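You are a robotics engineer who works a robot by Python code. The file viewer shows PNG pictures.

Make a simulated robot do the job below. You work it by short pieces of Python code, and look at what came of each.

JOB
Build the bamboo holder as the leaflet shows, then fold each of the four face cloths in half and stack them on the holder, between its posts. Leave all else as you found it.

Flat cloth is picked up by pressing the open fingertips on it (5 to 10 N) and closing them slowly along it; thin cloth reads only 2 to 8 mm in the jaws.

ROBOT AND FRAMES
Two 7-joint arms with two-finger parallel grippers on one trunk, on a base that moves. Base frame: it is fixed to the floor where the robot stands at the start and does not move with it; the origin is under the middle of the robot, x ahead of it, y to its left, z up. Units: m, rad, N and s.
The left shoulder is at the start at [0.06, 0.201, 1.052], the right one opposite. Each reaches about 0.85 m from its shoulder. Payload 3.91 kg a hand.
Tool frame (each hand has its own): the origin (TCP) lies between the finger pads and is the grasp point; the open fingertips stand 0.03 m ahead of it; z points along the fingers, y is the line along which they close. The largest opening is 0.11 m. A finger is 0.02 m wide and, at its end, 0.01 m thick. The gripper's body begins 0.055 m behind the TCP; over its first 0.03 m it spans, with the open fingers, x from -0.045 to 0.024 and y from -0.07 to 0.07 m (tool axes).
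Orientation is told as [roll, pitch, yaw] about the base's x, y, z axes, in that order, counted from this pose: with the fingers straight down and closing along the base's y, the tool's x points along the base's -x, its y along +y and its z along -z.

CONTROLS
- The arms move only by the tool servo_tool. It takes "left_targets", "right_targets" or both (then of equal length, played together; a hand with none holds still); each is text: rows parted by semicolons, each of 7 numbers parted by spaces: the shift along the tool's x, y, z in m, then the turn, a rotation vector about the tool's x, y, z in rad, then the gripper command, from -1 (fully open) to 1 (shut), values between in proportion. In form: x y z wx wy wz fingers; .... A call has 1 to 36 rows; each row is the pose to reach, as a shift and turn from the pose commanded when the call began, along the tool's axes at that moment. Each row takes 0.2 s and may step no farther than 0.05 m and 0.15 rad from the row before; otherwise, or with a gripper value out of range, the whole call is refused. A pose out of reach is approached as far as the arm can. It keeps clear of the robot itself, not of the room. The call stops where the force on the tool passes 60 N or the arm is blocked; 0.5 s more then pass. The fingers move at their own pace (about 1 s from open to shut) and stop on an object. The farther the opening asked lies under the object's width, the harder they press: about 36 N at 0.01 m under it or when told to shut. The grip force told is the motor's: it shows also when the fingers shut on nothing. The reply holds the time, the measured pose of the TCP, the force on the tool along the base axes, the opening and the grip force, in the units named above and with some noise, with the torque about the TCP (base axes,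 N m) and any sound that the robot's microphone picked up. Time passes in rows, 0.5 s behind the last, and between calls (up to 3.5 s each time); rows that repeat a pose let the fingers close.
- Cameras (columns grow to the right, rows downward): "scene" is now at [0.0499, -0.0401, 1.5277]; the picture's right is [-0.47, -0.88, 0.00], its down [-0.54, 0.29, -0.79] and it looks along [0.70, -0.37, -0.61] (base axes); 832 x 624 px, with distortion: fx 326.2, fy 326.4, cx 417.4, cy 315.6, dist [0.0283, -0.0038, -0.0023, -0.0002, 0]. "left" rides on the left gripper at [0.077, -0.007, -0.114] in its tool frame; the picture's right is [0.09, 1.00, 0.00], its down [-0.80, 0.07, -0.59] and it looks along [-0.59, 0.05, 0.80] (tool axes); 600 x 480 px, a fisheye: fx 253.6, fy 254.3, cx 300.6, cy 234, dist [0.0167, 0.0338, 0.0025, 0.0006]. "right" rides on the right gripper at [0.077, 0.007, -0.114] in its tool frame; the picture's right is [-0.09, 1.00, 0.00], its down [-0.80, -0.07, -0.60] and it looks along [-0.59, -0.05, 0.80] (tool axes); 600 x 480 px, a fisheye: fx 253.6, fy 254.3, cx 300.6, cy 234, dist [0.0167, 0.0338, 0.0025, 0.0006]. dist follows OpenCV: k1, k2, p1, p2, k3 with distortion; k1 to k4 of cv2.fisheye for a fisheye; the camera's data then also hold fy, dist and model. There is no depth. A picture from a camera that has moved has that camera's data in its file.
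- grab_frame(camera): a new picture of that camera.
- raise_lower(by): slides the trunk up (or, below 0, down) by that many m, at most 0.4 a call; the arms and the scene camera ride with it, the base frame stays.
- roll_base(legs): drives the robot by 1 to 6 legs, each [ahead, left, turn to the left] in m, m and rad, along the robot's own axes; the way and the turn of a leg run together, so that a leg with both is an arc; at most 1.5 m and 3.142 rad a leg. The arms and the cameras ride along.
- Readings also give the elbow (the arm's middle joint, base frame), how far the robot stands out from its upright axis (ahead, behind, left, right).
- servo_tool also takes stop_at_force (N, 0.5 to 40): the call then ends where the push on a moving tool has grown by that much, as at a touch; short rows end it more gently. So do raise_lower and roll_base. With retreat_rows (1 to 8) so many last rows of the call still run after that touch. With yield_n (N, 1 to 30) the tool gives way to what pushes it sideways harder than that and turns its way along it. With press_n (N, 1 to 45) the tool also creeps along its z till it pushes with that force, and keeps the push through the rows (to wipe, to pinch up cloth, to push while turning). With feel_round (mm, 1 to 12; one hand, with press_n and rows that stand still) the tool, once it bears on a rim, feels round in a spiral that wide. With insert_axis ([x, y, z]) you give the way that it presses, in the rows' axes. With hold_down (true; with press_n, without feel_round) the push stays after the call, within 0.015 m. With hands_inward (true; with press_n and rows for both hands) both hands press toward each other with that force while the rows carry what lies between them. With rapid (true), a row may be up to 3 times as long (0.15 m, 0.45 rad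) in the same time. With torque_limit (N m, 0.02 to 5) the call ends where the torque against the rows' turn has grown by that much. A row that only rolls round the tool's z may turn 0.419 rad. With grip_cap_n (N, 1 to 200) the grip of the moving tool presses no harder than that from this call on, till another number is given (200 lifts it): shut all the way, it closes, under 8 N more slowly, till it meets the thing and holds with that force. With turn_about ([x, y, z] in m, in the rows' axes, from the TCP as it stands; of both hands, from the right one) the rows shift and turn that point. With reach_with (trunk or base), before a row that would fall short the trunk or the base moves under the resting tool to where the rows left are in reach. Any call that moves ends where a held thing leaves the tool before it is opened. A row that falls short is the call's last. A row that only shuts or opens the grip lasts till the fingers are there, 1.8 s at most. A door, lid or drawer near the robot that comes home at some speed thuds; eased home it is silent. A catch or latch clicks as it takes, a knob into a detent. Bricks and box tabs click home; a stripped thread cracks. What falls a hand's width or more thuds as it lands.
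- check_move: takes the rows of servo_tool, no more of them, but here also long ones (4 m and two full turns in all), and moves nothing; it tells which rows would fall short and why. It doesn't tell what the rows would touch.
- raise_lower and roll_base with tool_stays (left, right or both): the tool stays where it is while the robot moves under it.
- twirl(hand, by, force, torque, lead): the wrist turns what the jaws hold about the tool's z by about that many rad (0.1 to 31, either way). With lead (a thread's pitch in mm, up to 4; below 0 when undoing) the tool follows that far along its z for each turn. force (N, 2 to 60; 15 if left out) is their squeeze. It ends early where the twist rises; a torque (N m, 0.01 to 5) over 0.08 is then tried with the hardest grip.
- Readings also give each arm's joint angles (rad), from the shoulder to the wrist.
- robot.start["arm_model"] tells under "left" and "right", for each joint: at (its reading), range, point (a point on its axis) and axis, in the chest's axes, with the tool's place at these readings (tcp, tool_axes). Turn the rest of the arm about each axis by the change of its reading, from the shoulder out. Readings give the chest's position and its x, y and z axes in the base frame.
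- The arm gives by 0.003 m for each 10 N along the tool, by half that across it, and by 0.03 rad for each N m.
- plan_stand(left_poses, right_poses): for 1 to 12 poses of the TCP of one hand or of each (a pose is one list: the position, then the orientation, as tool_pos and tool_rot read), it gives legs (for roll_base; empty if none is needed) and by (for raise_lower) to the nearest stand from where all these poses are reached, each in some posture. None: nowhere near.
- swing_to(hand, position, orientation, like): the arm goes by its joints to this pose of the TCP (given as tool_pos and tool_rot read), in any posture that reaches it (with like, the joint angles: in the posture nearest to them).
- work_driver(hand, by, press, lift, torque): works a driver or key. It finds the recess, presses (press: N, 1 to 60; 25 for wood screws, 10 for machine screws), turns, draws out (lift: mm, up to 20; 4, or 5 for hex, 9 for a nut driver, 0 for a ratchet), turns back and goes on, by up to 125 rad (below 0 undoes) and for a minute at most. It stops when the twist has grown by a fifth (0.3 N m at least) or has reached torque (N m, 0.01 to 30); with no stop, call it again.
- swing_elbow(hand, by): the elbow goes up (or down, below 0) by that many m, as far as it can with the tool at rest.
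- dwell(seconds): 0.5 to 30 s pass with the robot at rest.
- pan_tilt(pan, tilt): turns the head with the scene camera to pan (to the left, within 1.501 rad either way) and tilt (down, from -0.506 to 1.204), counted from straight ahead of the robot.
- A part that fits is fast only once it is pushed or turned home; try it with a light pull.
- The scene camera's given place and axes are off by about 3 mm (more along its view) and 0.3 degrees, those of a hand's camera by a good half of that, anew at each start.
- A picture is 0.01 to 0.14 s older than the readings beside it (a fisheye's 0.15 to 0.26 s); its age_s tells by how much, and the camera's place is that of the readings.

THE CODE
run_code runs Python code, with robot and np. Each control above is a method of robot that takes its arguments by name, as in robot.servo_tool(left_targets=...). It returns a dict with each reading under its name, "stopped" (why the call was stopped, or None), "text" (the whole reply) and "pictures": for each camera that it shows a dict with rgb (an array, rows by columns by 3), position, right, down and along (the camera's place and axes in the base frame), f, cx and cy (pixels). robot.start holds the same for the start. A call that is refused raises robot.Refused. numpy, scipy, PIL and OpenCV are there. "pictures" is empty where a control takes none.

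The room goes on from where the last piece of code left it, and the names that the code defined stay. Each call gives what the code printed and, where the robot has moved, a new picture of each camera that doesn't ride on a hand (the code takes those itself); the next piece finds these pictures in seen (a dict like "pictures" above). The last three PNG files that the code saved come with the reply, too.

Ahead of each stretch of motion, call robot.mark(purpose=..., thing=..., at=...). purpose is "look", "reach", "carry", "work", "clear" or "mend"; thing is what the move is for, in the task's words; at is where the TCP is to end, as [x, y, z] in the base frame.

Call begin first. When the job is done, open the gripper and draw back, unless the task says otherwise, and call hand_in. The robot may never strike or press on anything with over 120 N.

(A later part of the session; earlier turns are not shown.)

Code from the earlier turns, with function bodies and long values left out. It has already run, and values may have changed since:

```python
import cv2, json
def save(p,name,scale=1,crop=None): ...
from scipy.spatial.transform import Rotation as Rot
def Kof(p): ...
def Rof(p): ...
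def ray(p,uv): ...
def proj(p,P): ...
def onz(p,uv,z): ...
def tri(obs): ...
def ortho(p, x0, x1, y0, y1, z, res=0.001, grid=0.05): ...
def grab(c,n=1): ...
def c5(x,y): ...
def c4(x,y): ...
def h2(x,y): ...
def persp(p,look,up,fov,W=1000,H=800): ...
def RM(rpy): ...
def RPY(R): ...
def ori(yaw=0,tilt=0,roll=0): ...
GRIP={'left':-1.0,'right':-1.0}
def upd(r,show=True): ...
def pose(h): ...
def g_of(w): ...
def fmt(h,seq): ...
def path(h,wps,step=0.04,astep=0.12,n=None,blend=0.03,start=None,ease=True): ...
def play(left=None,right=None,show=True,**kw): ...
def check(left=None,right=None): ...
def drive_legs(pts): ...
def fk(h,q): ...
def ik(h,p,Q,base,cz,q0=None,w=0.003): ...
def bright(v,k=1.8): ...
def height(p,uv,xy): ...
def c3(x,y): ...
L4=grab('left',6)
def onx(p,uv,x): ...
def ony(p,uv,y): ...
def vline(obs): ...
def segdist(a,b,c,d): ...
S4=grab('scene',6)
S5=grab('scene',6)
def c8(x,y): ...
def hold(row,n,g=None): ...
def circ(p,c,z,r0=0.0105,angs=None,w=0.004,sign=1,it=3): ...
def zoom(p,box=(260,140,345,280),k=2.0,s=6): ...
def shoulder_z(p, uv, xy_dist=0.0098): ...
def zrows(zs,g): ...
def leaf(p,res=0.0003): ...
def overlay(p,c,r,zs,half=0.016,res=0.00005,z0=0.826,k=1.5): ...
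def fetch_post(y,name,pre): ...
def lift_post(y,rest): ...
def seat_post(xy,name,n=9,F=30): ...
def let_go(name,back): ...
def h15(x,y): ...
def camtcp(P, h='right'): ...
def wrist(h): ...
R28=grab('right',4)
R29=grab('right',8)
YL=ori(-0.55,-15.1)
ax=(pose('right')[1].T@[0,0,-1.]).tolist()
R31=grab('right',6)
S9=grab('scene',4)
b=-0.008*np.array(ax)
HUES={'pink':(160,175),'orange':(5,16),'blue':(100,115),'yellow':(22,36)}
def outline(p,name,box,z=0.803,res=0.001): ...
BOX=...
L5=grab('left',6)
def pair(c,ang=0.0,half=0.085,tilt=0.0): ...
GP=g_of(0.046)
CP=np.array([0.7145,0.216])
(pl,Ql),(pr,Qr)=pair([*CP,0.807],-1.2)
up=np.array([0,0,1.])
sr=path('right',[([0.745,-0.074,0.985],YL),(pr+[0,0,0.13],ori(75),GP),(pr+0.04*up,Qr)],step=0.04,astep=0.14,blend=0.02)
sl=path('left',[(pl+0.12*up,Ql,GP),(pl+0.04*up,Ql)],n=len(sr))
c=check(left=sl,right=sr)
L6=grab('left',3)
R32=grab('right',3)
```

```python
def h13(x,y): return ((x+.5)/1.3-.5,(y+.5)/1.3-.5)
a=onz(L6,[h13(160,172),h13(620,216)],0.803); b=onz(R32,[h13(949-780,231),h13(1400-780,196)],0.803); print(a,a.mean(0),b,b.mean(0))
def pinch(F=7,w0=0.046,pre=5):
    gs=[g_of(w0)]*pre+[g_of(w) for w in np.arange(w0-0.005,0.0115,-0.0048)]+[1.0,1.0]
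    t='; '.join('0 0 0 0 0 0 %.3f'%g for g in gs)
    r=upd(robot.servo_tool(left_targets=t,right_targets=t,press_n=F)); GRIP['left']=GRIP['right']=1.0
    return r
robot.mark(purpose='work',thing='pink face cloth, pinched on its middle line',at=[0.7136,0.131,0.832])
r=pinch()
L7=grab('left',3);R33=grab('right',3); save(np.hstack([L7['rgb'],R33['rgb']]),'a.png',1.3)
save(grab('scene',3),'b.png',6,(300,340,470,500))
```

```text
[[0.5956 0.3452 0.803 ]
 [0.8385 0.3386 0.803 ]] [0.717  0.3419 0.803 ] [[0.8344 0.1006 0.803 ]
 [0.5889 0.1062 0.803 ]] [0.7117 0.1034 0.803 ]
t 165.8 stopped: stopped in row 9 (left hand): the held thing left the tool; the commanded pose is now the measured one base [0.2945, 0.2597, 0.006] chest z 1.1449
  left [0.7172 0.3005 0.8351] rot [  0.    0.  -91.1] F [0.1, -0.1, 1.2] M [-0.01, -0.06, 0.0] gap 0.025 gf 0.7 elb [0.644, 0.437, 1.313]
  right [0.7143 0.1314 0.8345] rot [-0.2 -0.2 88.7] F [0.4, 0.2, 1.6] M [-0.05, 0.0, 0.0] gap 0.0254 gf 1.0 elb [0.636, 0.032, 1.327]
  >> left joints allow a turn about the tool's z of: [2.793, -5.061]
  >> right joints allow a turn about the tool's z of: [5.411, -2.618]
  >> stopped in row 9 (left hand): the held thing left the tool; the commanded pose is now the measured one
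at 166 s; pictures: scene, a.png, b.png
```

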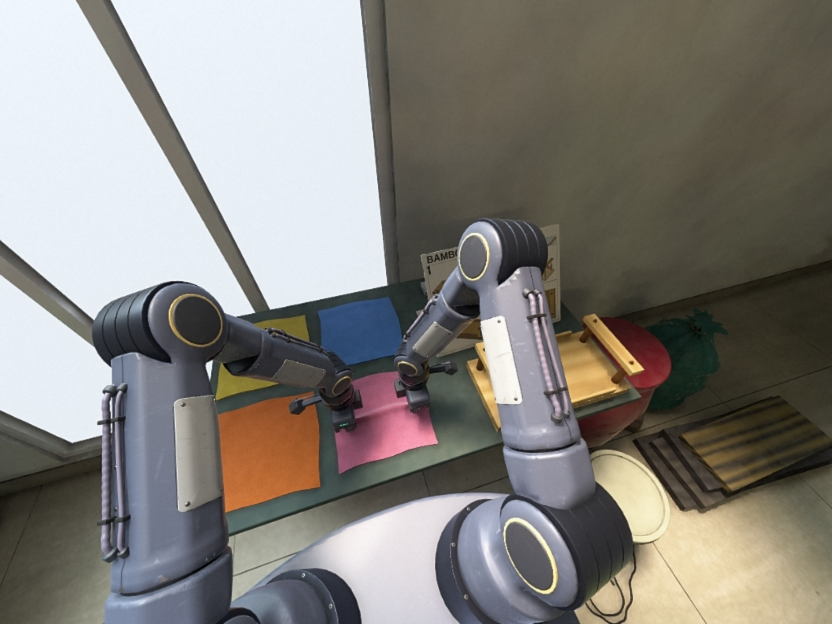

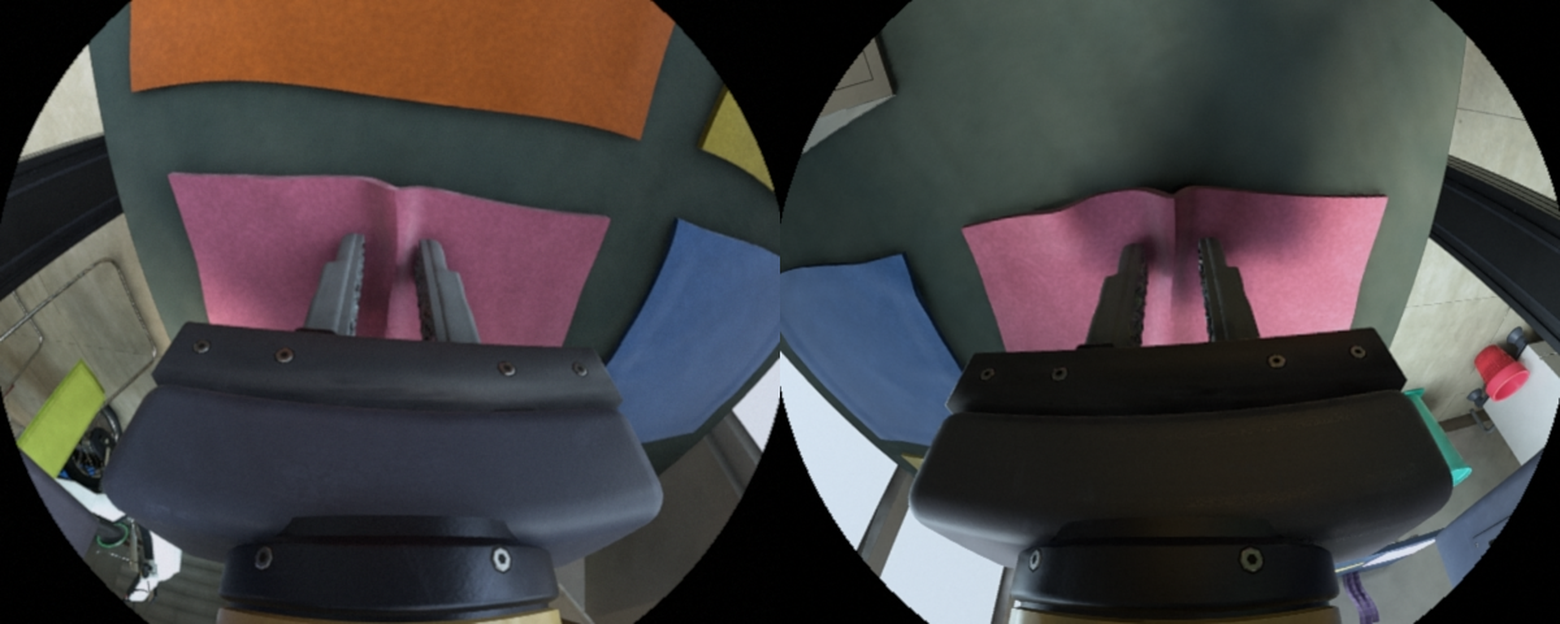

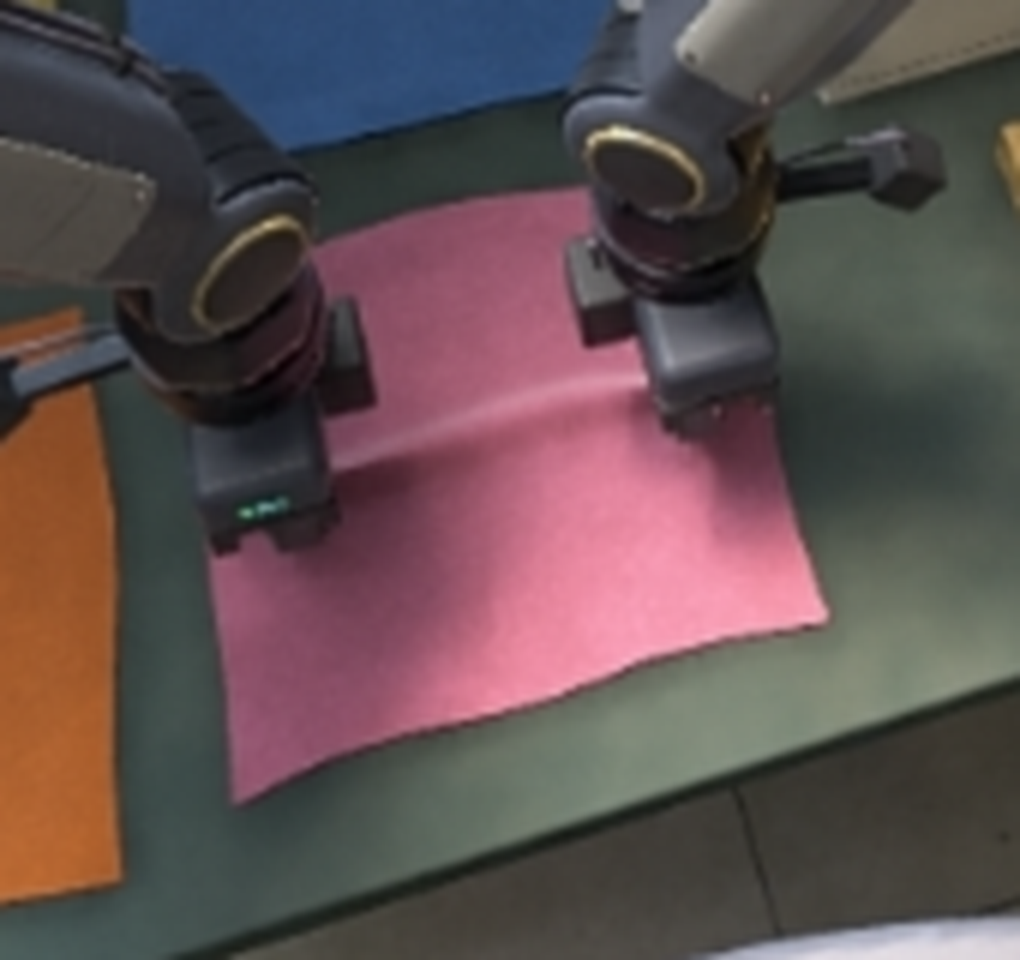

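```python
gs=[g_of(0.025)]*3+[g_of(0.018),1.0,1.0]
t='; '.join('0 0 0 0 0 0 %.3f'%g for g in gs)
r=upd(robot.servo_tool(left_targets=t,right_targets=t,press_n=7))
L7=grab('left',3);R33=grab('right',3); save(np.hstack([L7['rgb'],R33['rgb']]),'a.png',1.3)
```

```text
t 168.8 stopped: None base [0.2945, 0.2597, 0.006] chest z 1.1451
  left [0.7177 0.3002 0.8341] rot [  0.    0.  -91.1] F [0.2, 0.3, 7.1] M [0.04, -0.01, -0.01] gap 0.0049 gf 23.2 elb [0.644, 0.436, 1.312]
  right [0.7143 0.1316 0.8336] rot [-0.3 -0.2 88.7] F [-0.3, -0.4, 7.3] M [-0.04, 0.01, -0.03] gap 0.0043 gf 35.7 elb [0.636, 0.033, 1.326]
  >> left joints allow a turn about the tool's z of: [2.793, -5.061]
  >> right joints allow a turn about the tool's z of: [5.411, -2.618]
at 169 s; pictures: scene, a.png
```

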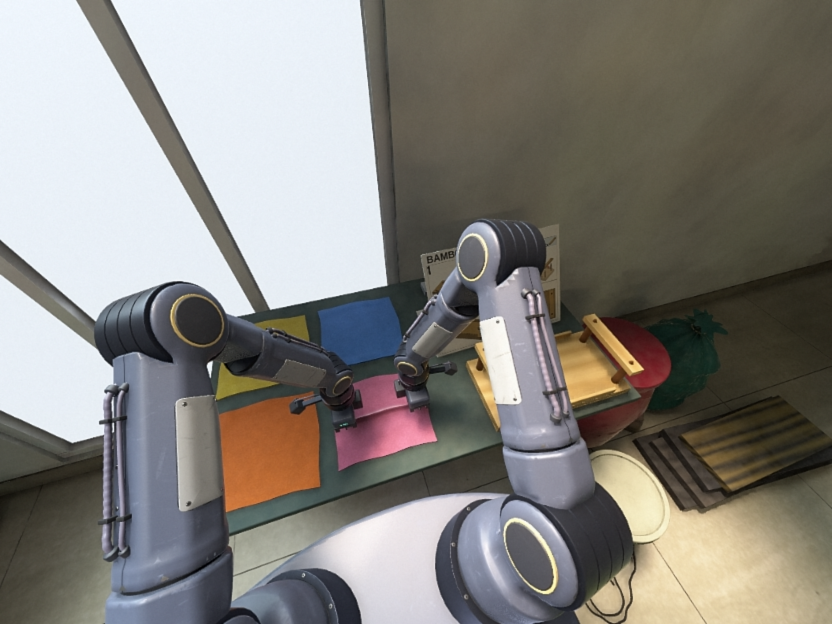

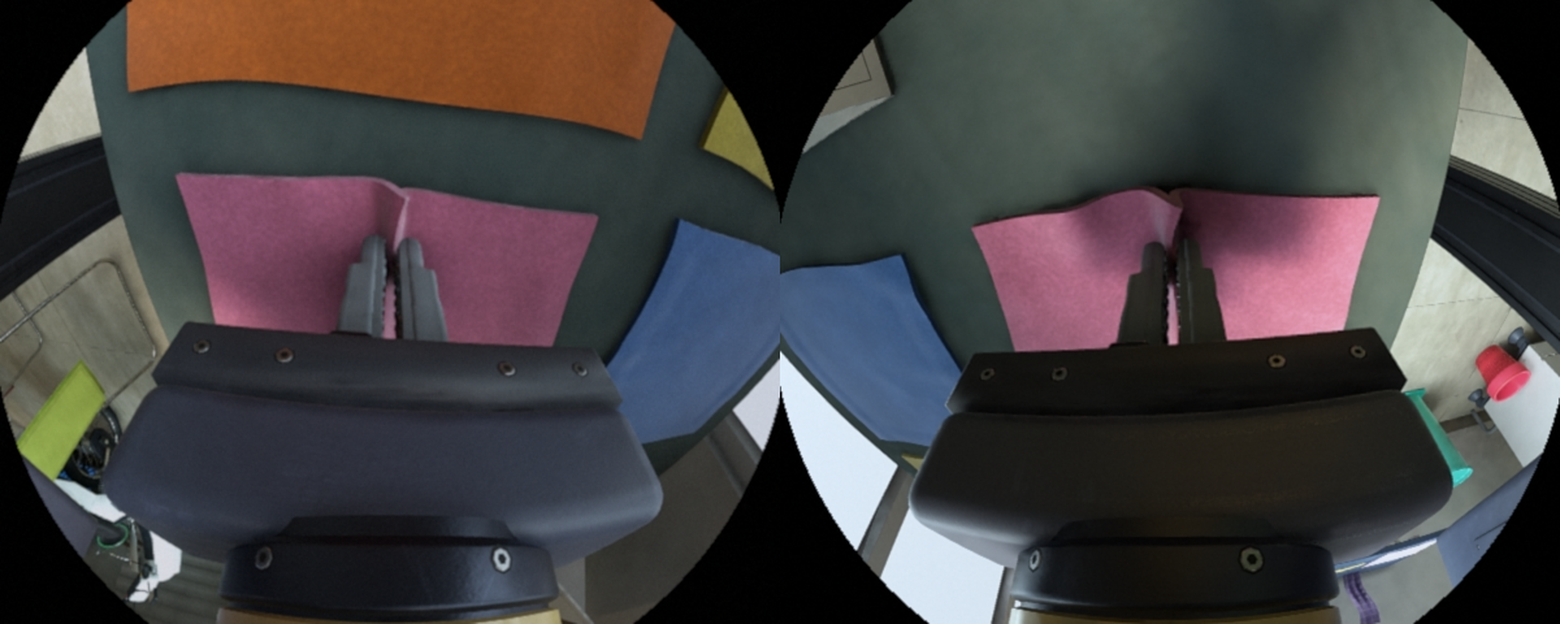

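```python
def pairpath(wps,start,n=None,step=0.035,astep=0.1,blend=0.03,g=1.0,half=0.085):
    """wps: (centre, ang, tilt[,grip]); start likewise. Both hands move as one rigid pair."""
    def enc(w): return (np.array(w[0],float),Rot.from_euler('yz',[-np.radians(w[2]),np.radians(w[1])]).as_matrix(),w[3] if len(w)>3 else g)
    s=path('left',[enc(w) for w in wps],start=enc(start),n=n,step=step,astep=astep,blend=blend)
    L=[];R=[]
    for c,Qp,gg in s:
        for out,sg,yw in ((L,1,-90),(R,-1,90)):
            Q=Qp@ori(yw); out.append((c+Qp@[0,sg*half,0]-0.03*Q[:,2],Q,gg))
    return L,R
def pairnow():
    (pl,Ql),(pr,Qr)=pose('left'),pose('right'); a=pl+0.03*Ql[:,2]; b=pr+0.03*Qr[:,2]; d=a-b
    return (a+b)/2,np.degrees(np.arctan2(-d[0],d[1])),np.linalg.norm(d)/2
c0,an,hf=pairnow(); print(c0,an,hf)
robot.mark(purpose='work',thing='pink face cloth, folded in half by lifting its middle line',at=[0.714,0.131,1.08])
sl,sr=pairpath([([c0[0],c0[1],1.05],an,0)],(c0,an,0),step=0.025,half=0.085)
c=check(left=sl,right=sr); assert 'every row is in reach' in c['text']
r=play(left=sl,right=sr)
L8=grab('left',3);R34=grab('right',3); save(np.hstack([L8['rgb'],R34['rgb']]),'a.png',1.3)
S10=grab('scene',3); save(S10,'b.png',5,(290,290,490,470))
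```

```text
[0.7161 0.216  0.8039] -1.104166589598673 0.08425774150599008
every row is in reach
t 171.5 stopped: None base [0.2945, 0.2597, 0.006] chest z 1.1451
  left [0.7175 0.3006 1.0781] rot [  0.    0.  -91.2] F [-0.1, -0.8, -0.5] M [0.0, 0.0, -0.02] gap 0.0047 gf 22.2 elb [0.533, 0.51, 1.426]
  right [0.7142 0.1313 1.0779] rot [ 0.   0.2 88.7] F [0.3, 0.8, -0.4] M [-0.02, 0.04, -0.01] gap 0.0043 gf 35.7 elb [0.495, -0.03, 1.438]
  >> left joints allow a turn about the tool's z of: [2.618, -5.061]
  >> right joints allow a turn about the tool's z of: [5.236, -2.618]
at 172 s; pictures: scene, a.png, b.png
```

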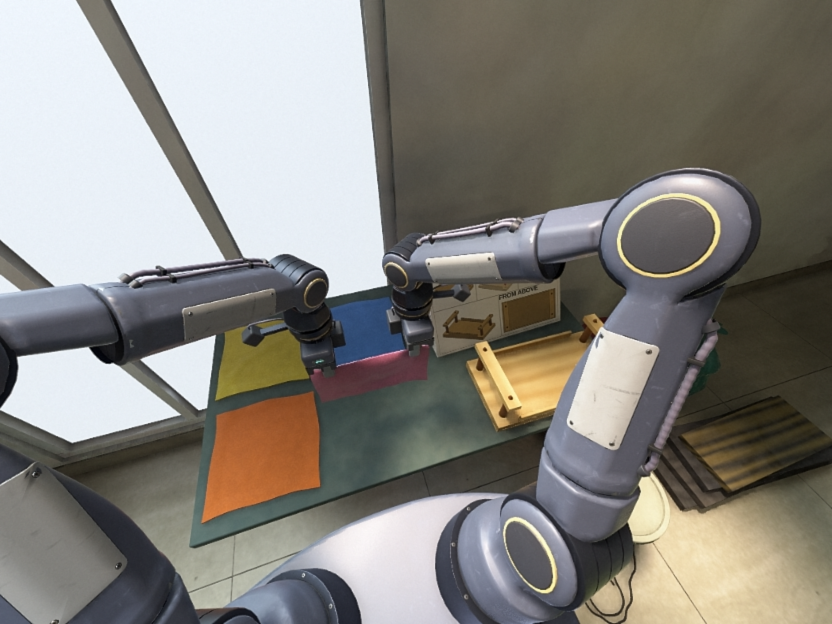

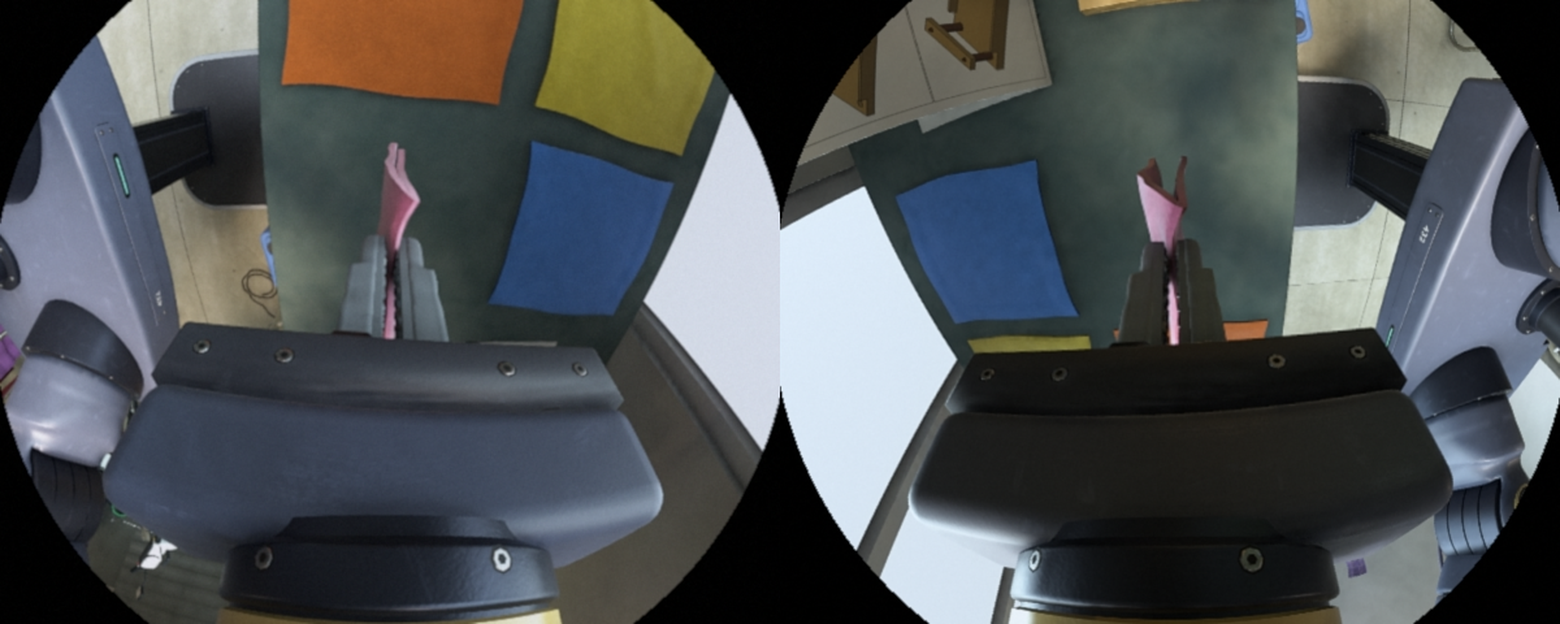

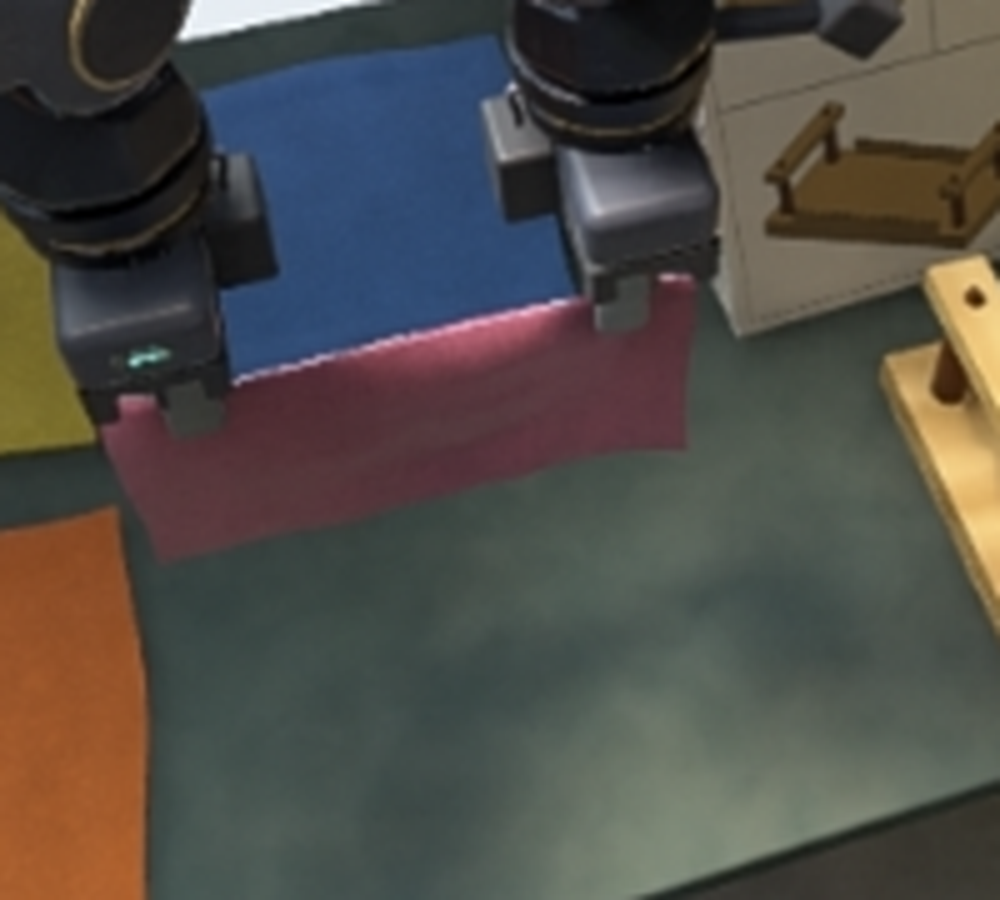

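```python
def s5(x,y): return (290+(x+.5)/5-.5,290+(y+.5)/5-.5)
print('bottom L',tri([(S10,s5(160,562)),(L8,h13(392,143))]),'bottom R',tri([(S10,s5(688,448)),(R34,h13(1184-780,157))]))
print('top L',tri([(S10,s5(122,398)),(L8,h13(417,200))]),'top R',tri([(S10,s5(695,278)),(R34,h13(1184-780,208))]))
LAY=(0.43,0.28,np.radians(-40))
robot.mark(purpose='carry',thing='pink face cloth, to the holder',at=[0.67,-0.321,0.86])
r=upd(robot.roll_base(legs=drive_legs([LAY])))
c0,an,hf=pairnow(); print(c0,an,hf)
```

```text
bottom L (array([0.7159, 0.3401, 0.9416]), [array([-0.3,  0.3]), array([0.4, 0.8])]) bottom R (array([0.7005, 0.1023, 0.9456]), [array([-0.4, -0.1]), array([ 0.6, -1. ])])
top L (array([0.7286, 0.3308, 1.0494]), [array([-0.7,  0.9]), array([2., 3.])]) top R (array([0.7053, 0.0995, 1.0697]), [array([0., 0.]), array([-0. ,  0.1])])
t 174.8 stopped: None base [0.4237, 0.2813, -0.701] chest z 1.1451
  left [0.7793 0.0368 1.0776] rot [   0.     0.  -131.2] F [-0.6, -0.8, -0.4] M [-0.03, 0.02, 0.06] gap 0.0047 gf 22.1 elb [0.773, 0.316, 1.426]
  right [ 0.6682 -0.0918  1.0777] rot [ 0.   0.1 48.9] F [0.7, 0.5, -0.4] M [0.04, 0.0, 0.09] gap 0.0043 gf 36.1 elb [0.396, -0.074, 1.438]
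[ 0.7237 -0.0275  1.0477] -40.824469059696 0.08500231859707928
at 175 s; pictures: scene
```

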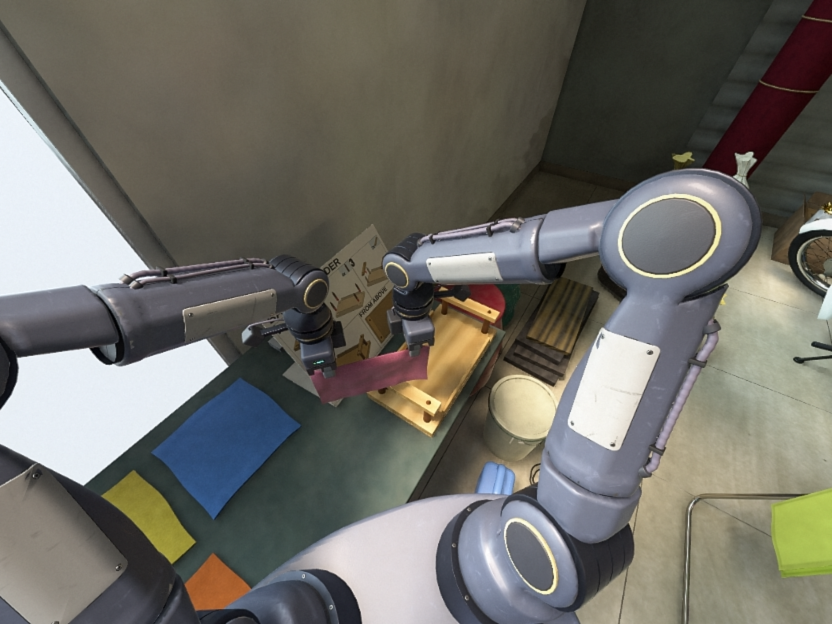

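```python
YC=-0.240; AH=-0.4
def laywps(dz=0.0,xe=0.642,yc=YC):
    return [([0.755,yc,0.926+dz*0.7],AH,13),([0.715,yc,0.896+dz*0.8],AH,21),([0.677,yc,0.864+dz],AH,30),([xe,yc,0.839+dz],AH,35)]
W0=([0.798,YC,0.94],AH,10)
sl,sr=pairpath([([0.75,YC+0.01,1.05],AH,5),([0.798,YC,0.99],AH,10),W0],(c0,an,0),step=0.03,astep=0.09,blend=0.02)
l2,r2=pairpath(laywps(),W0,step=0.018,blend=0.015)
print(len(sl),len(l2)); c=check(left=sl+l2,right=sr+r2)
assert 'every row is in reach' in c['text']
r=play(left=sl,right=sr)
L9=grab('left',3);R35=grab('right',3); save(np.hstack([L9['rgb'],R35['rgb']]),'a.png',1.3)
```

```text
14 12
every row is in reach
t 180.0 stopped: None base [0.4236, 0.2813, -0.701] chest z 1.1451
  left [ 0.7933 -0.1558  0.9694] rot [ 10.    0.1 -90.6] F [0.0, -0.4, -0.5] M [0.0, 0.04, -0.04] gap 0.0047 gf 22.2 elb [0.731, 0.128, 1.307]
  right [ 0.7918 -0.3255  0.9689] rot [-10.    0.2  89.6] F [0.2, 0.7, -0.4] M [-0.02, 0.09, -0.07] gap 0.0043 gf 36.3 elb [0.494, -0.186, 1.278]
  >> left joints allow a turn about the tool's z of: [3.142, -3.491]
  >> right joints allow a turn about the tool's z of: [5.585, -1.047]
at 180 s; pictures: scene, a.png
```

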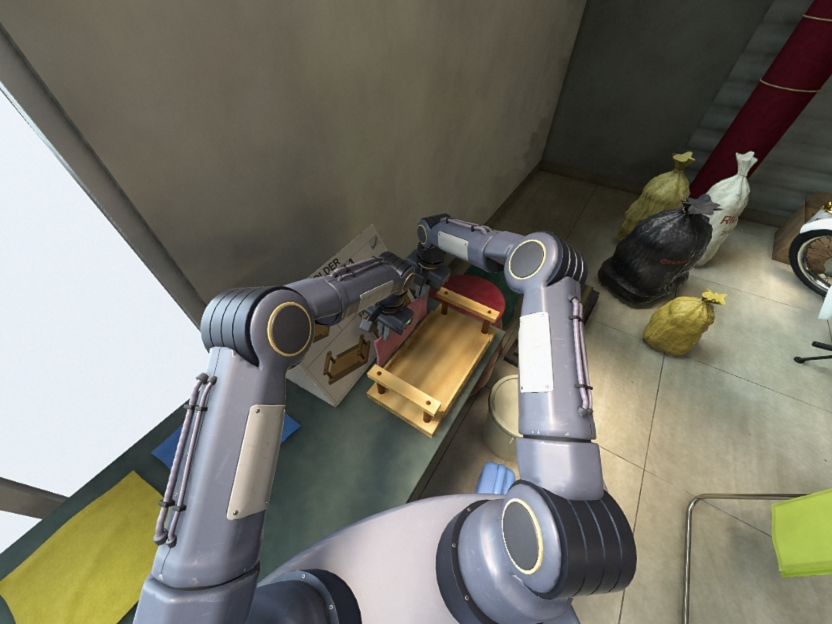

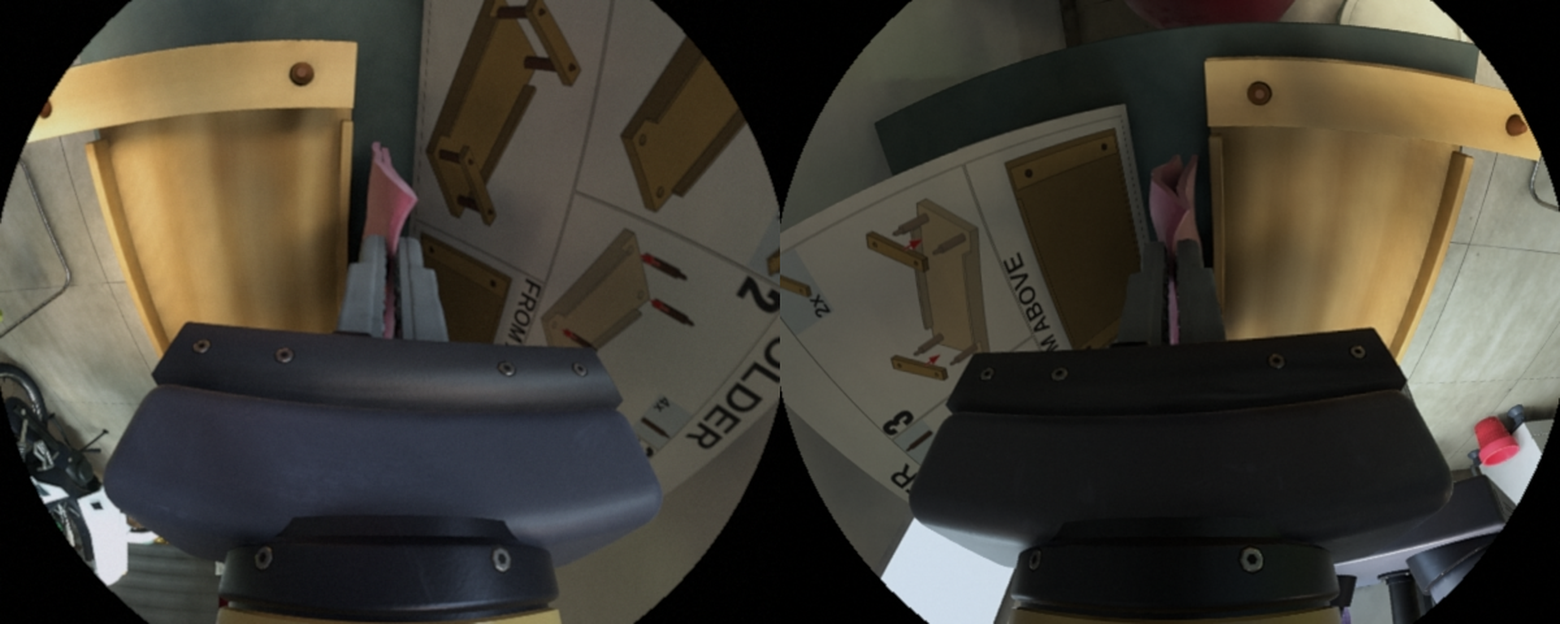

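```python
robot.mark(purpose='carry',thing='pink face cloth, laid folded on the holder',at=r2[-1][0].tolist())
r=play(left=l2,right=r2)
L10=grab('left',3);R36=grab('right',3); save(np.hstack([L10['rgb'],R36['rgb']]),'a.png',1.3)
S11=grab('scene',3); save(S11,'b.png',6,(350,270,530,450))
```

```text
t 183.6 stopped: None base [0.4236, 0.2814, -0.701] chest z 1.1451
  left [ 0.6247 -0.1546  0.8632] rot [ 35.   -0.3 -90.3] F [0.1, -0.3, -0.1] M [0.0, 0.07, -0.01] gap 0.0041 gf 36.2 elb [0.5491, 0.076, 1.243]
  right [ 0.6241 -0.3244  0.864 ] rot [-35.2  -0.3  89.6] F [0.4, 0.4, -0.4] M [-0.02, 0.11, -0.03] gap 0.0041 gf 36.0 elb [0.287, -0.233, 1.238]
  >> left joints allow a turn about the tool's z of: [3.665, -2.618]
  >> right joints allow a turn about the tool's z of: [6.283, -0.873]
at 184 s; pictures: scene, a.png, b.png
```

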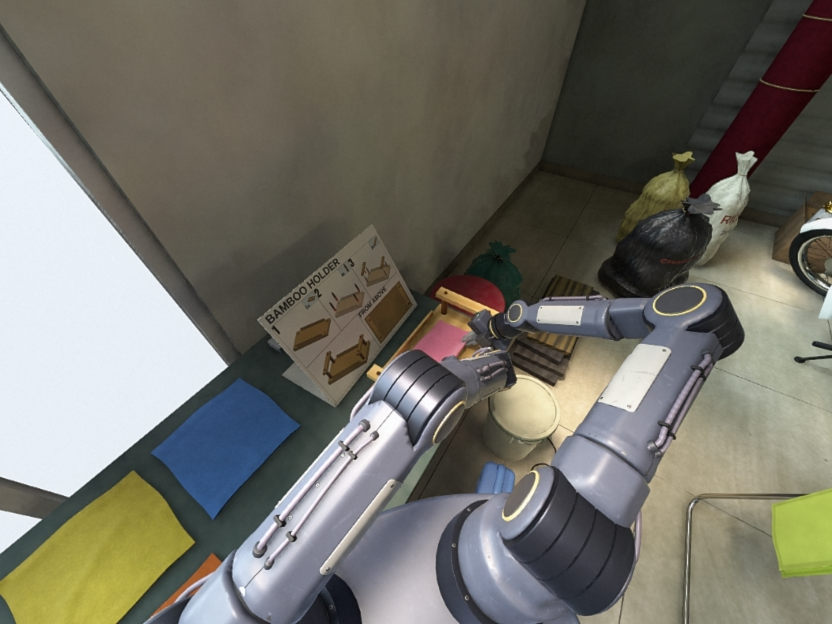

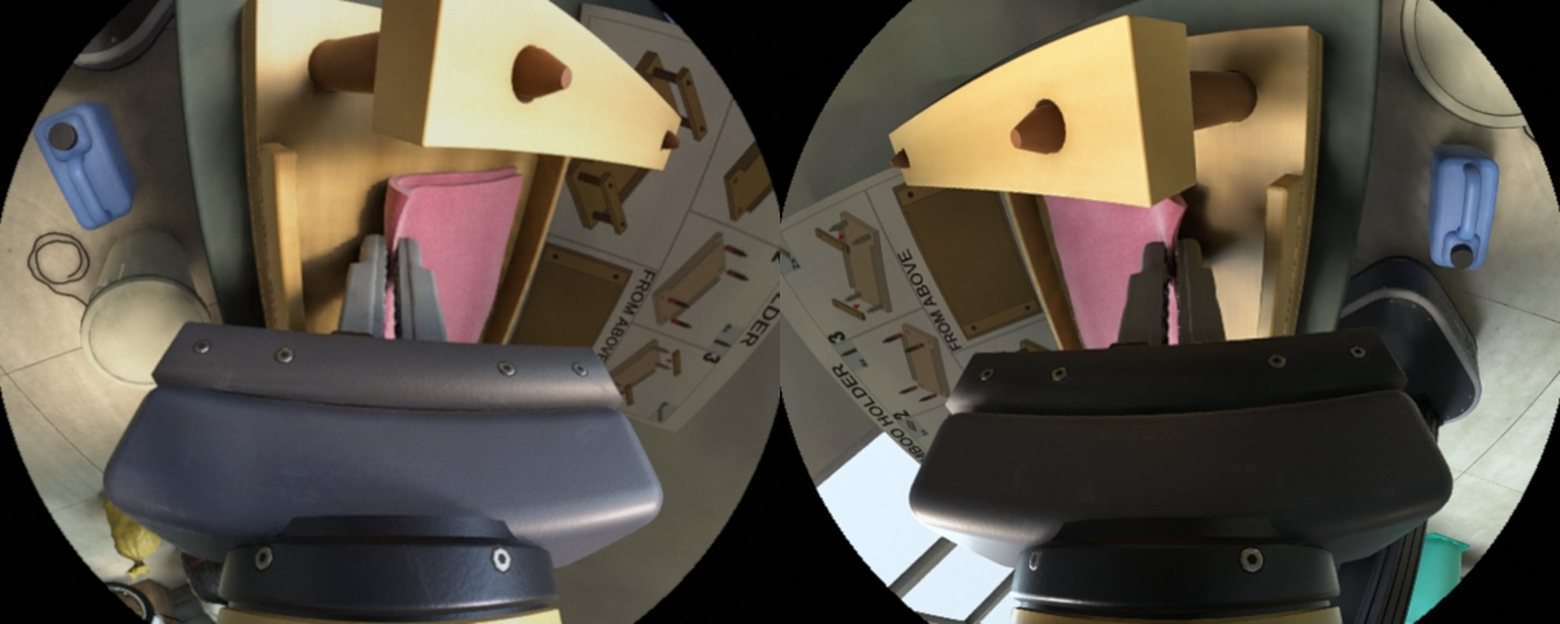

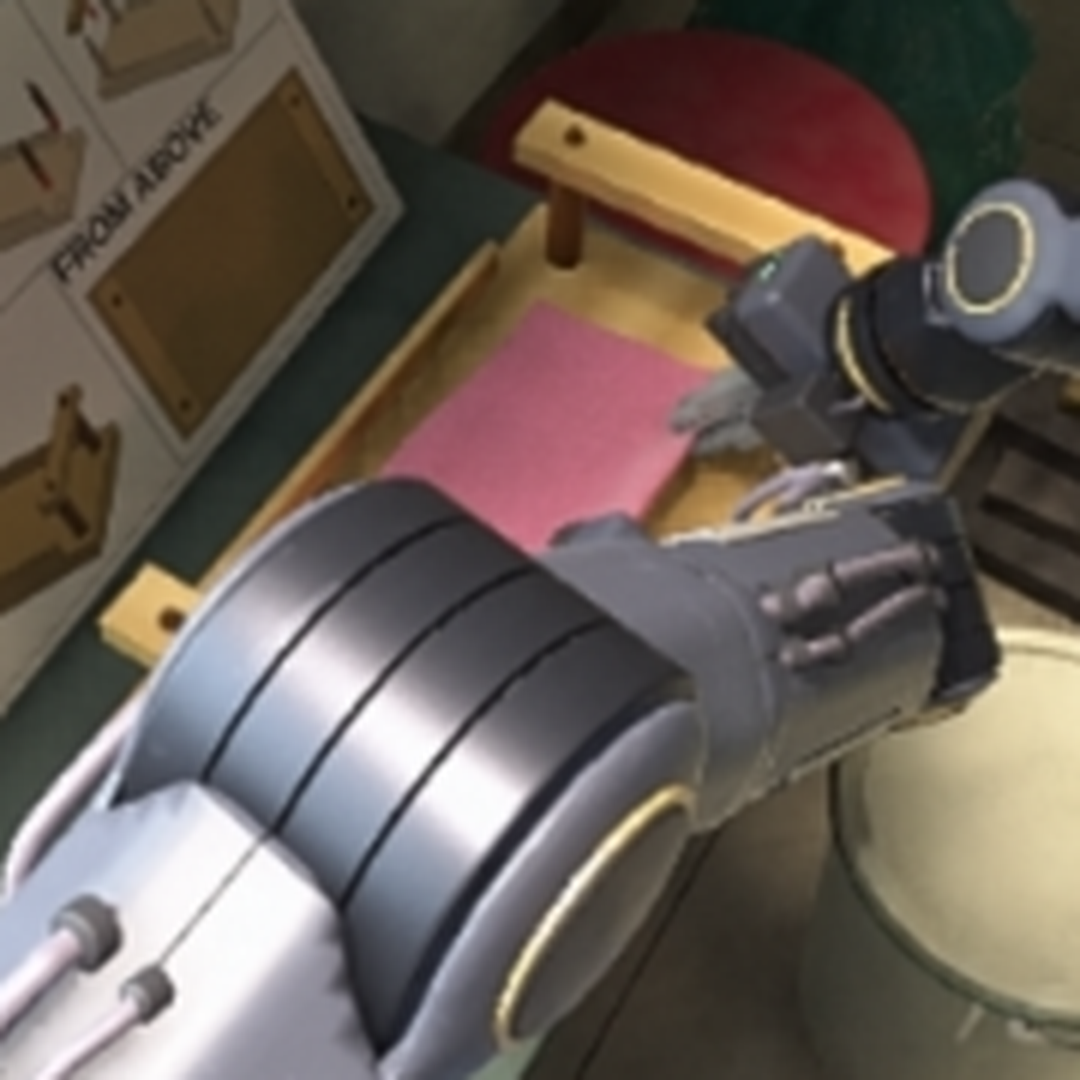

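```python
def release(name,dz=0.0,xe=0.642,yc=YC):
    GRL=g_of(0.02); z=0.839+dz
    robot.mark(purpose='clear',thing=name,at=[0.66,-0.30,1.04])
    w=[([xe,yc,z+0.004],AH,35,GRL),([xe,yc,z+0.005],AH,35,GRL)]
    L=[];R=[]
    for x in w:
        a,b=pairpath([x],x,n=1); L+=a;R+=b
    a,b=pairpath([([xe-0.018,yc,z+0.035],AH,35,GRL),([xe,yc,z+0.10],AH,20,GP),([0.69,-0.20,1.01],-8,0,GP)],w[-1],step=0.028,astep=0.1,blend=0.012)
    L+=a;R+=b
    c=check(left=L,right=R); assert 'every row is in reach' in c['text']
    return play(left=L,right=R)
r=release('pink face cloth')
L11=grab('left',4);R37=grab('right',4); save(np.hstack([L11['rgb'],R37['rgb']]),'a.png',1.3)
S12=grab('scene',3)
save(np.hstack([ortho(P,0.56,0.82,-0.44,-0.03,0.834,0.0006,0.05) for P in (L11,R37)]),'b.png')
```

```text
every row is in reach
t 186.3 stopped: None base [0.4236, 0.2813, -0.701] chest z 1.1446
  left [ 0.7027 -0.1161  1.0411] rot [ -0.1   0.1 -97.9] F [-0.2, -0.1, -0.3] M [0.0, -0.04, -0.02] gap 0.0455 gf 0.0 elb [0.726, 0.173, 1.368]
  right [ 0.6779 -0.2838  1.0407] rot [ 0.2  0.1 81.8] F [0.2, -0.2, -0.3] M [0.02, 0.03, -0.01] gap 0.0464 gf 0.0 elb [0.415, -0.16, 1.365]
  >> left joints allow a turn about the tool's z of: [3.142, -3.84]
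  >> right joints allow a turn about the tool's z of: [5.76, -1.222]
at 186 s; pictures: scene, a.png, b.png
```

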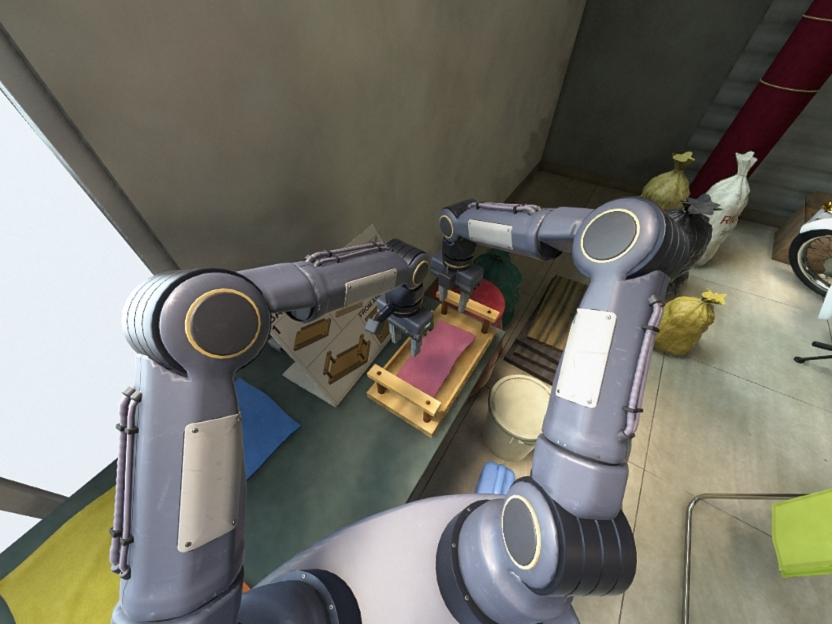

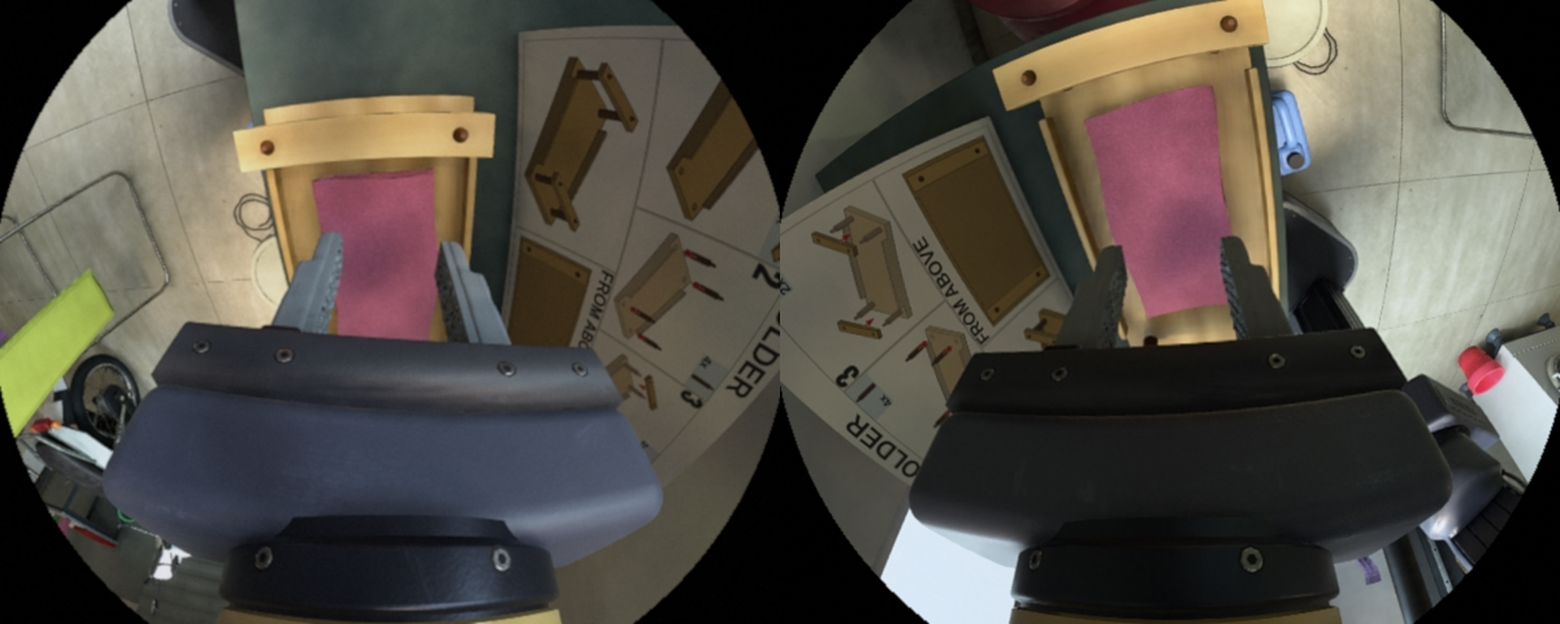

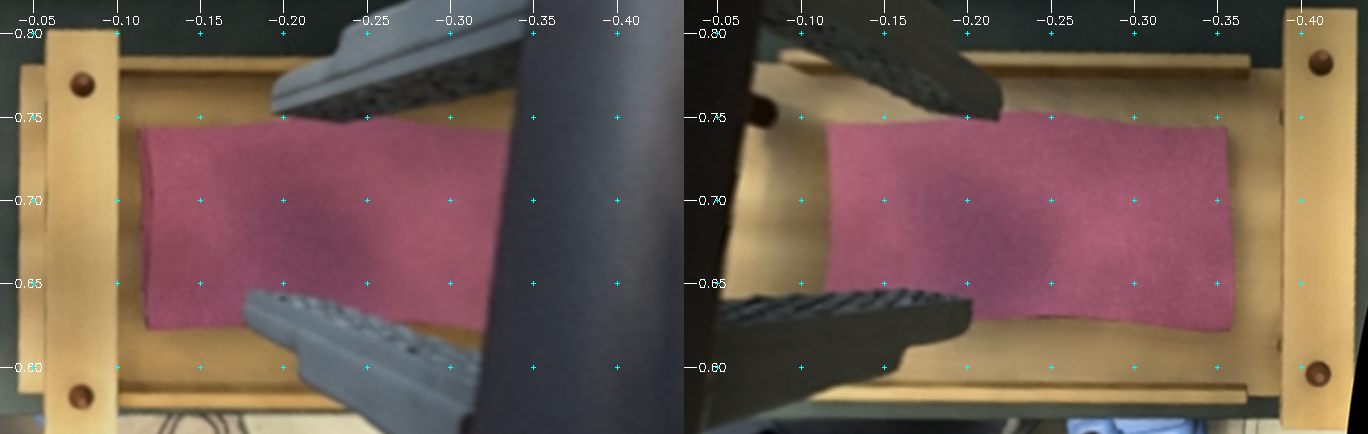

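```python
robot.mark(purpose='reach',thing='blue face cloth, its middle line',at=[1.0,0.135,0.837])
c0,an,hf=pairnow()
sl,sr=pairpath([([0.765,-0.01,1.01],-41,0,GP)],(c0,an,0,GP),step=0.04,astep=0.12)
c=check(left=sl,right=sr); assert 'every row is in reach' in c['text']
r=play(left=sl,right=sr,show=False)
r=upd(robot.roll_base(legs=drive_legs([(0.46,0.29,0.0)])))
L12=grab('left',4);R38=grab('right',4);S13=grab('scene',4)
for P_ in (L12,R38,S13):
    P,cor=outline(P_,'blue',BOX['blue'],z=0.804); print({k:v.round(3).tolist() for k,v in cor.items()})
save(np.hstack([L12['rgb'],R38['rgb']]),'a.png',1.3)
```

```text
every row is in reach
t 191.2 stopped: None base [0.4637, 0.2884, -0.002] chest z 1.1446
  left [0.9097 0.3691 1.0399] rot [  0.    0.1 -91. ] F [0.1, 0.0, 0.0] M [0.0, 0.01, -0.01] gap 0.0455 gf 0.1 elb [0.719, 0.553, 1.414]
  right [0.9073 0.2002 1.0392] rot [-0.1  0.  89.2] F [0.3, 0.0, -0.4] M [-0.02, 0.06, 0.0] gap 0.0464 gf 0.0 elb [0.715, 0.02, 1.416]
{'FL': [1.123, 0.335], 'FR': [1.117, 0.131], 'NR': [0.878, 0.133], 'NL': [0.88, 0.344]}
{'FL': [1.123, 0.336], 'FR': [1.117, 0.097], 'NR': [0.876, 0.103], 'NL': [0.88, 0.343]}
{'FL': [1.127, 0.335], 'FR': [1.123, 0.099], 'NR': [0.878, 0.103], 'NL': [0.884, 0.345]}
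at 191 s; pictures: scene, a.png
```

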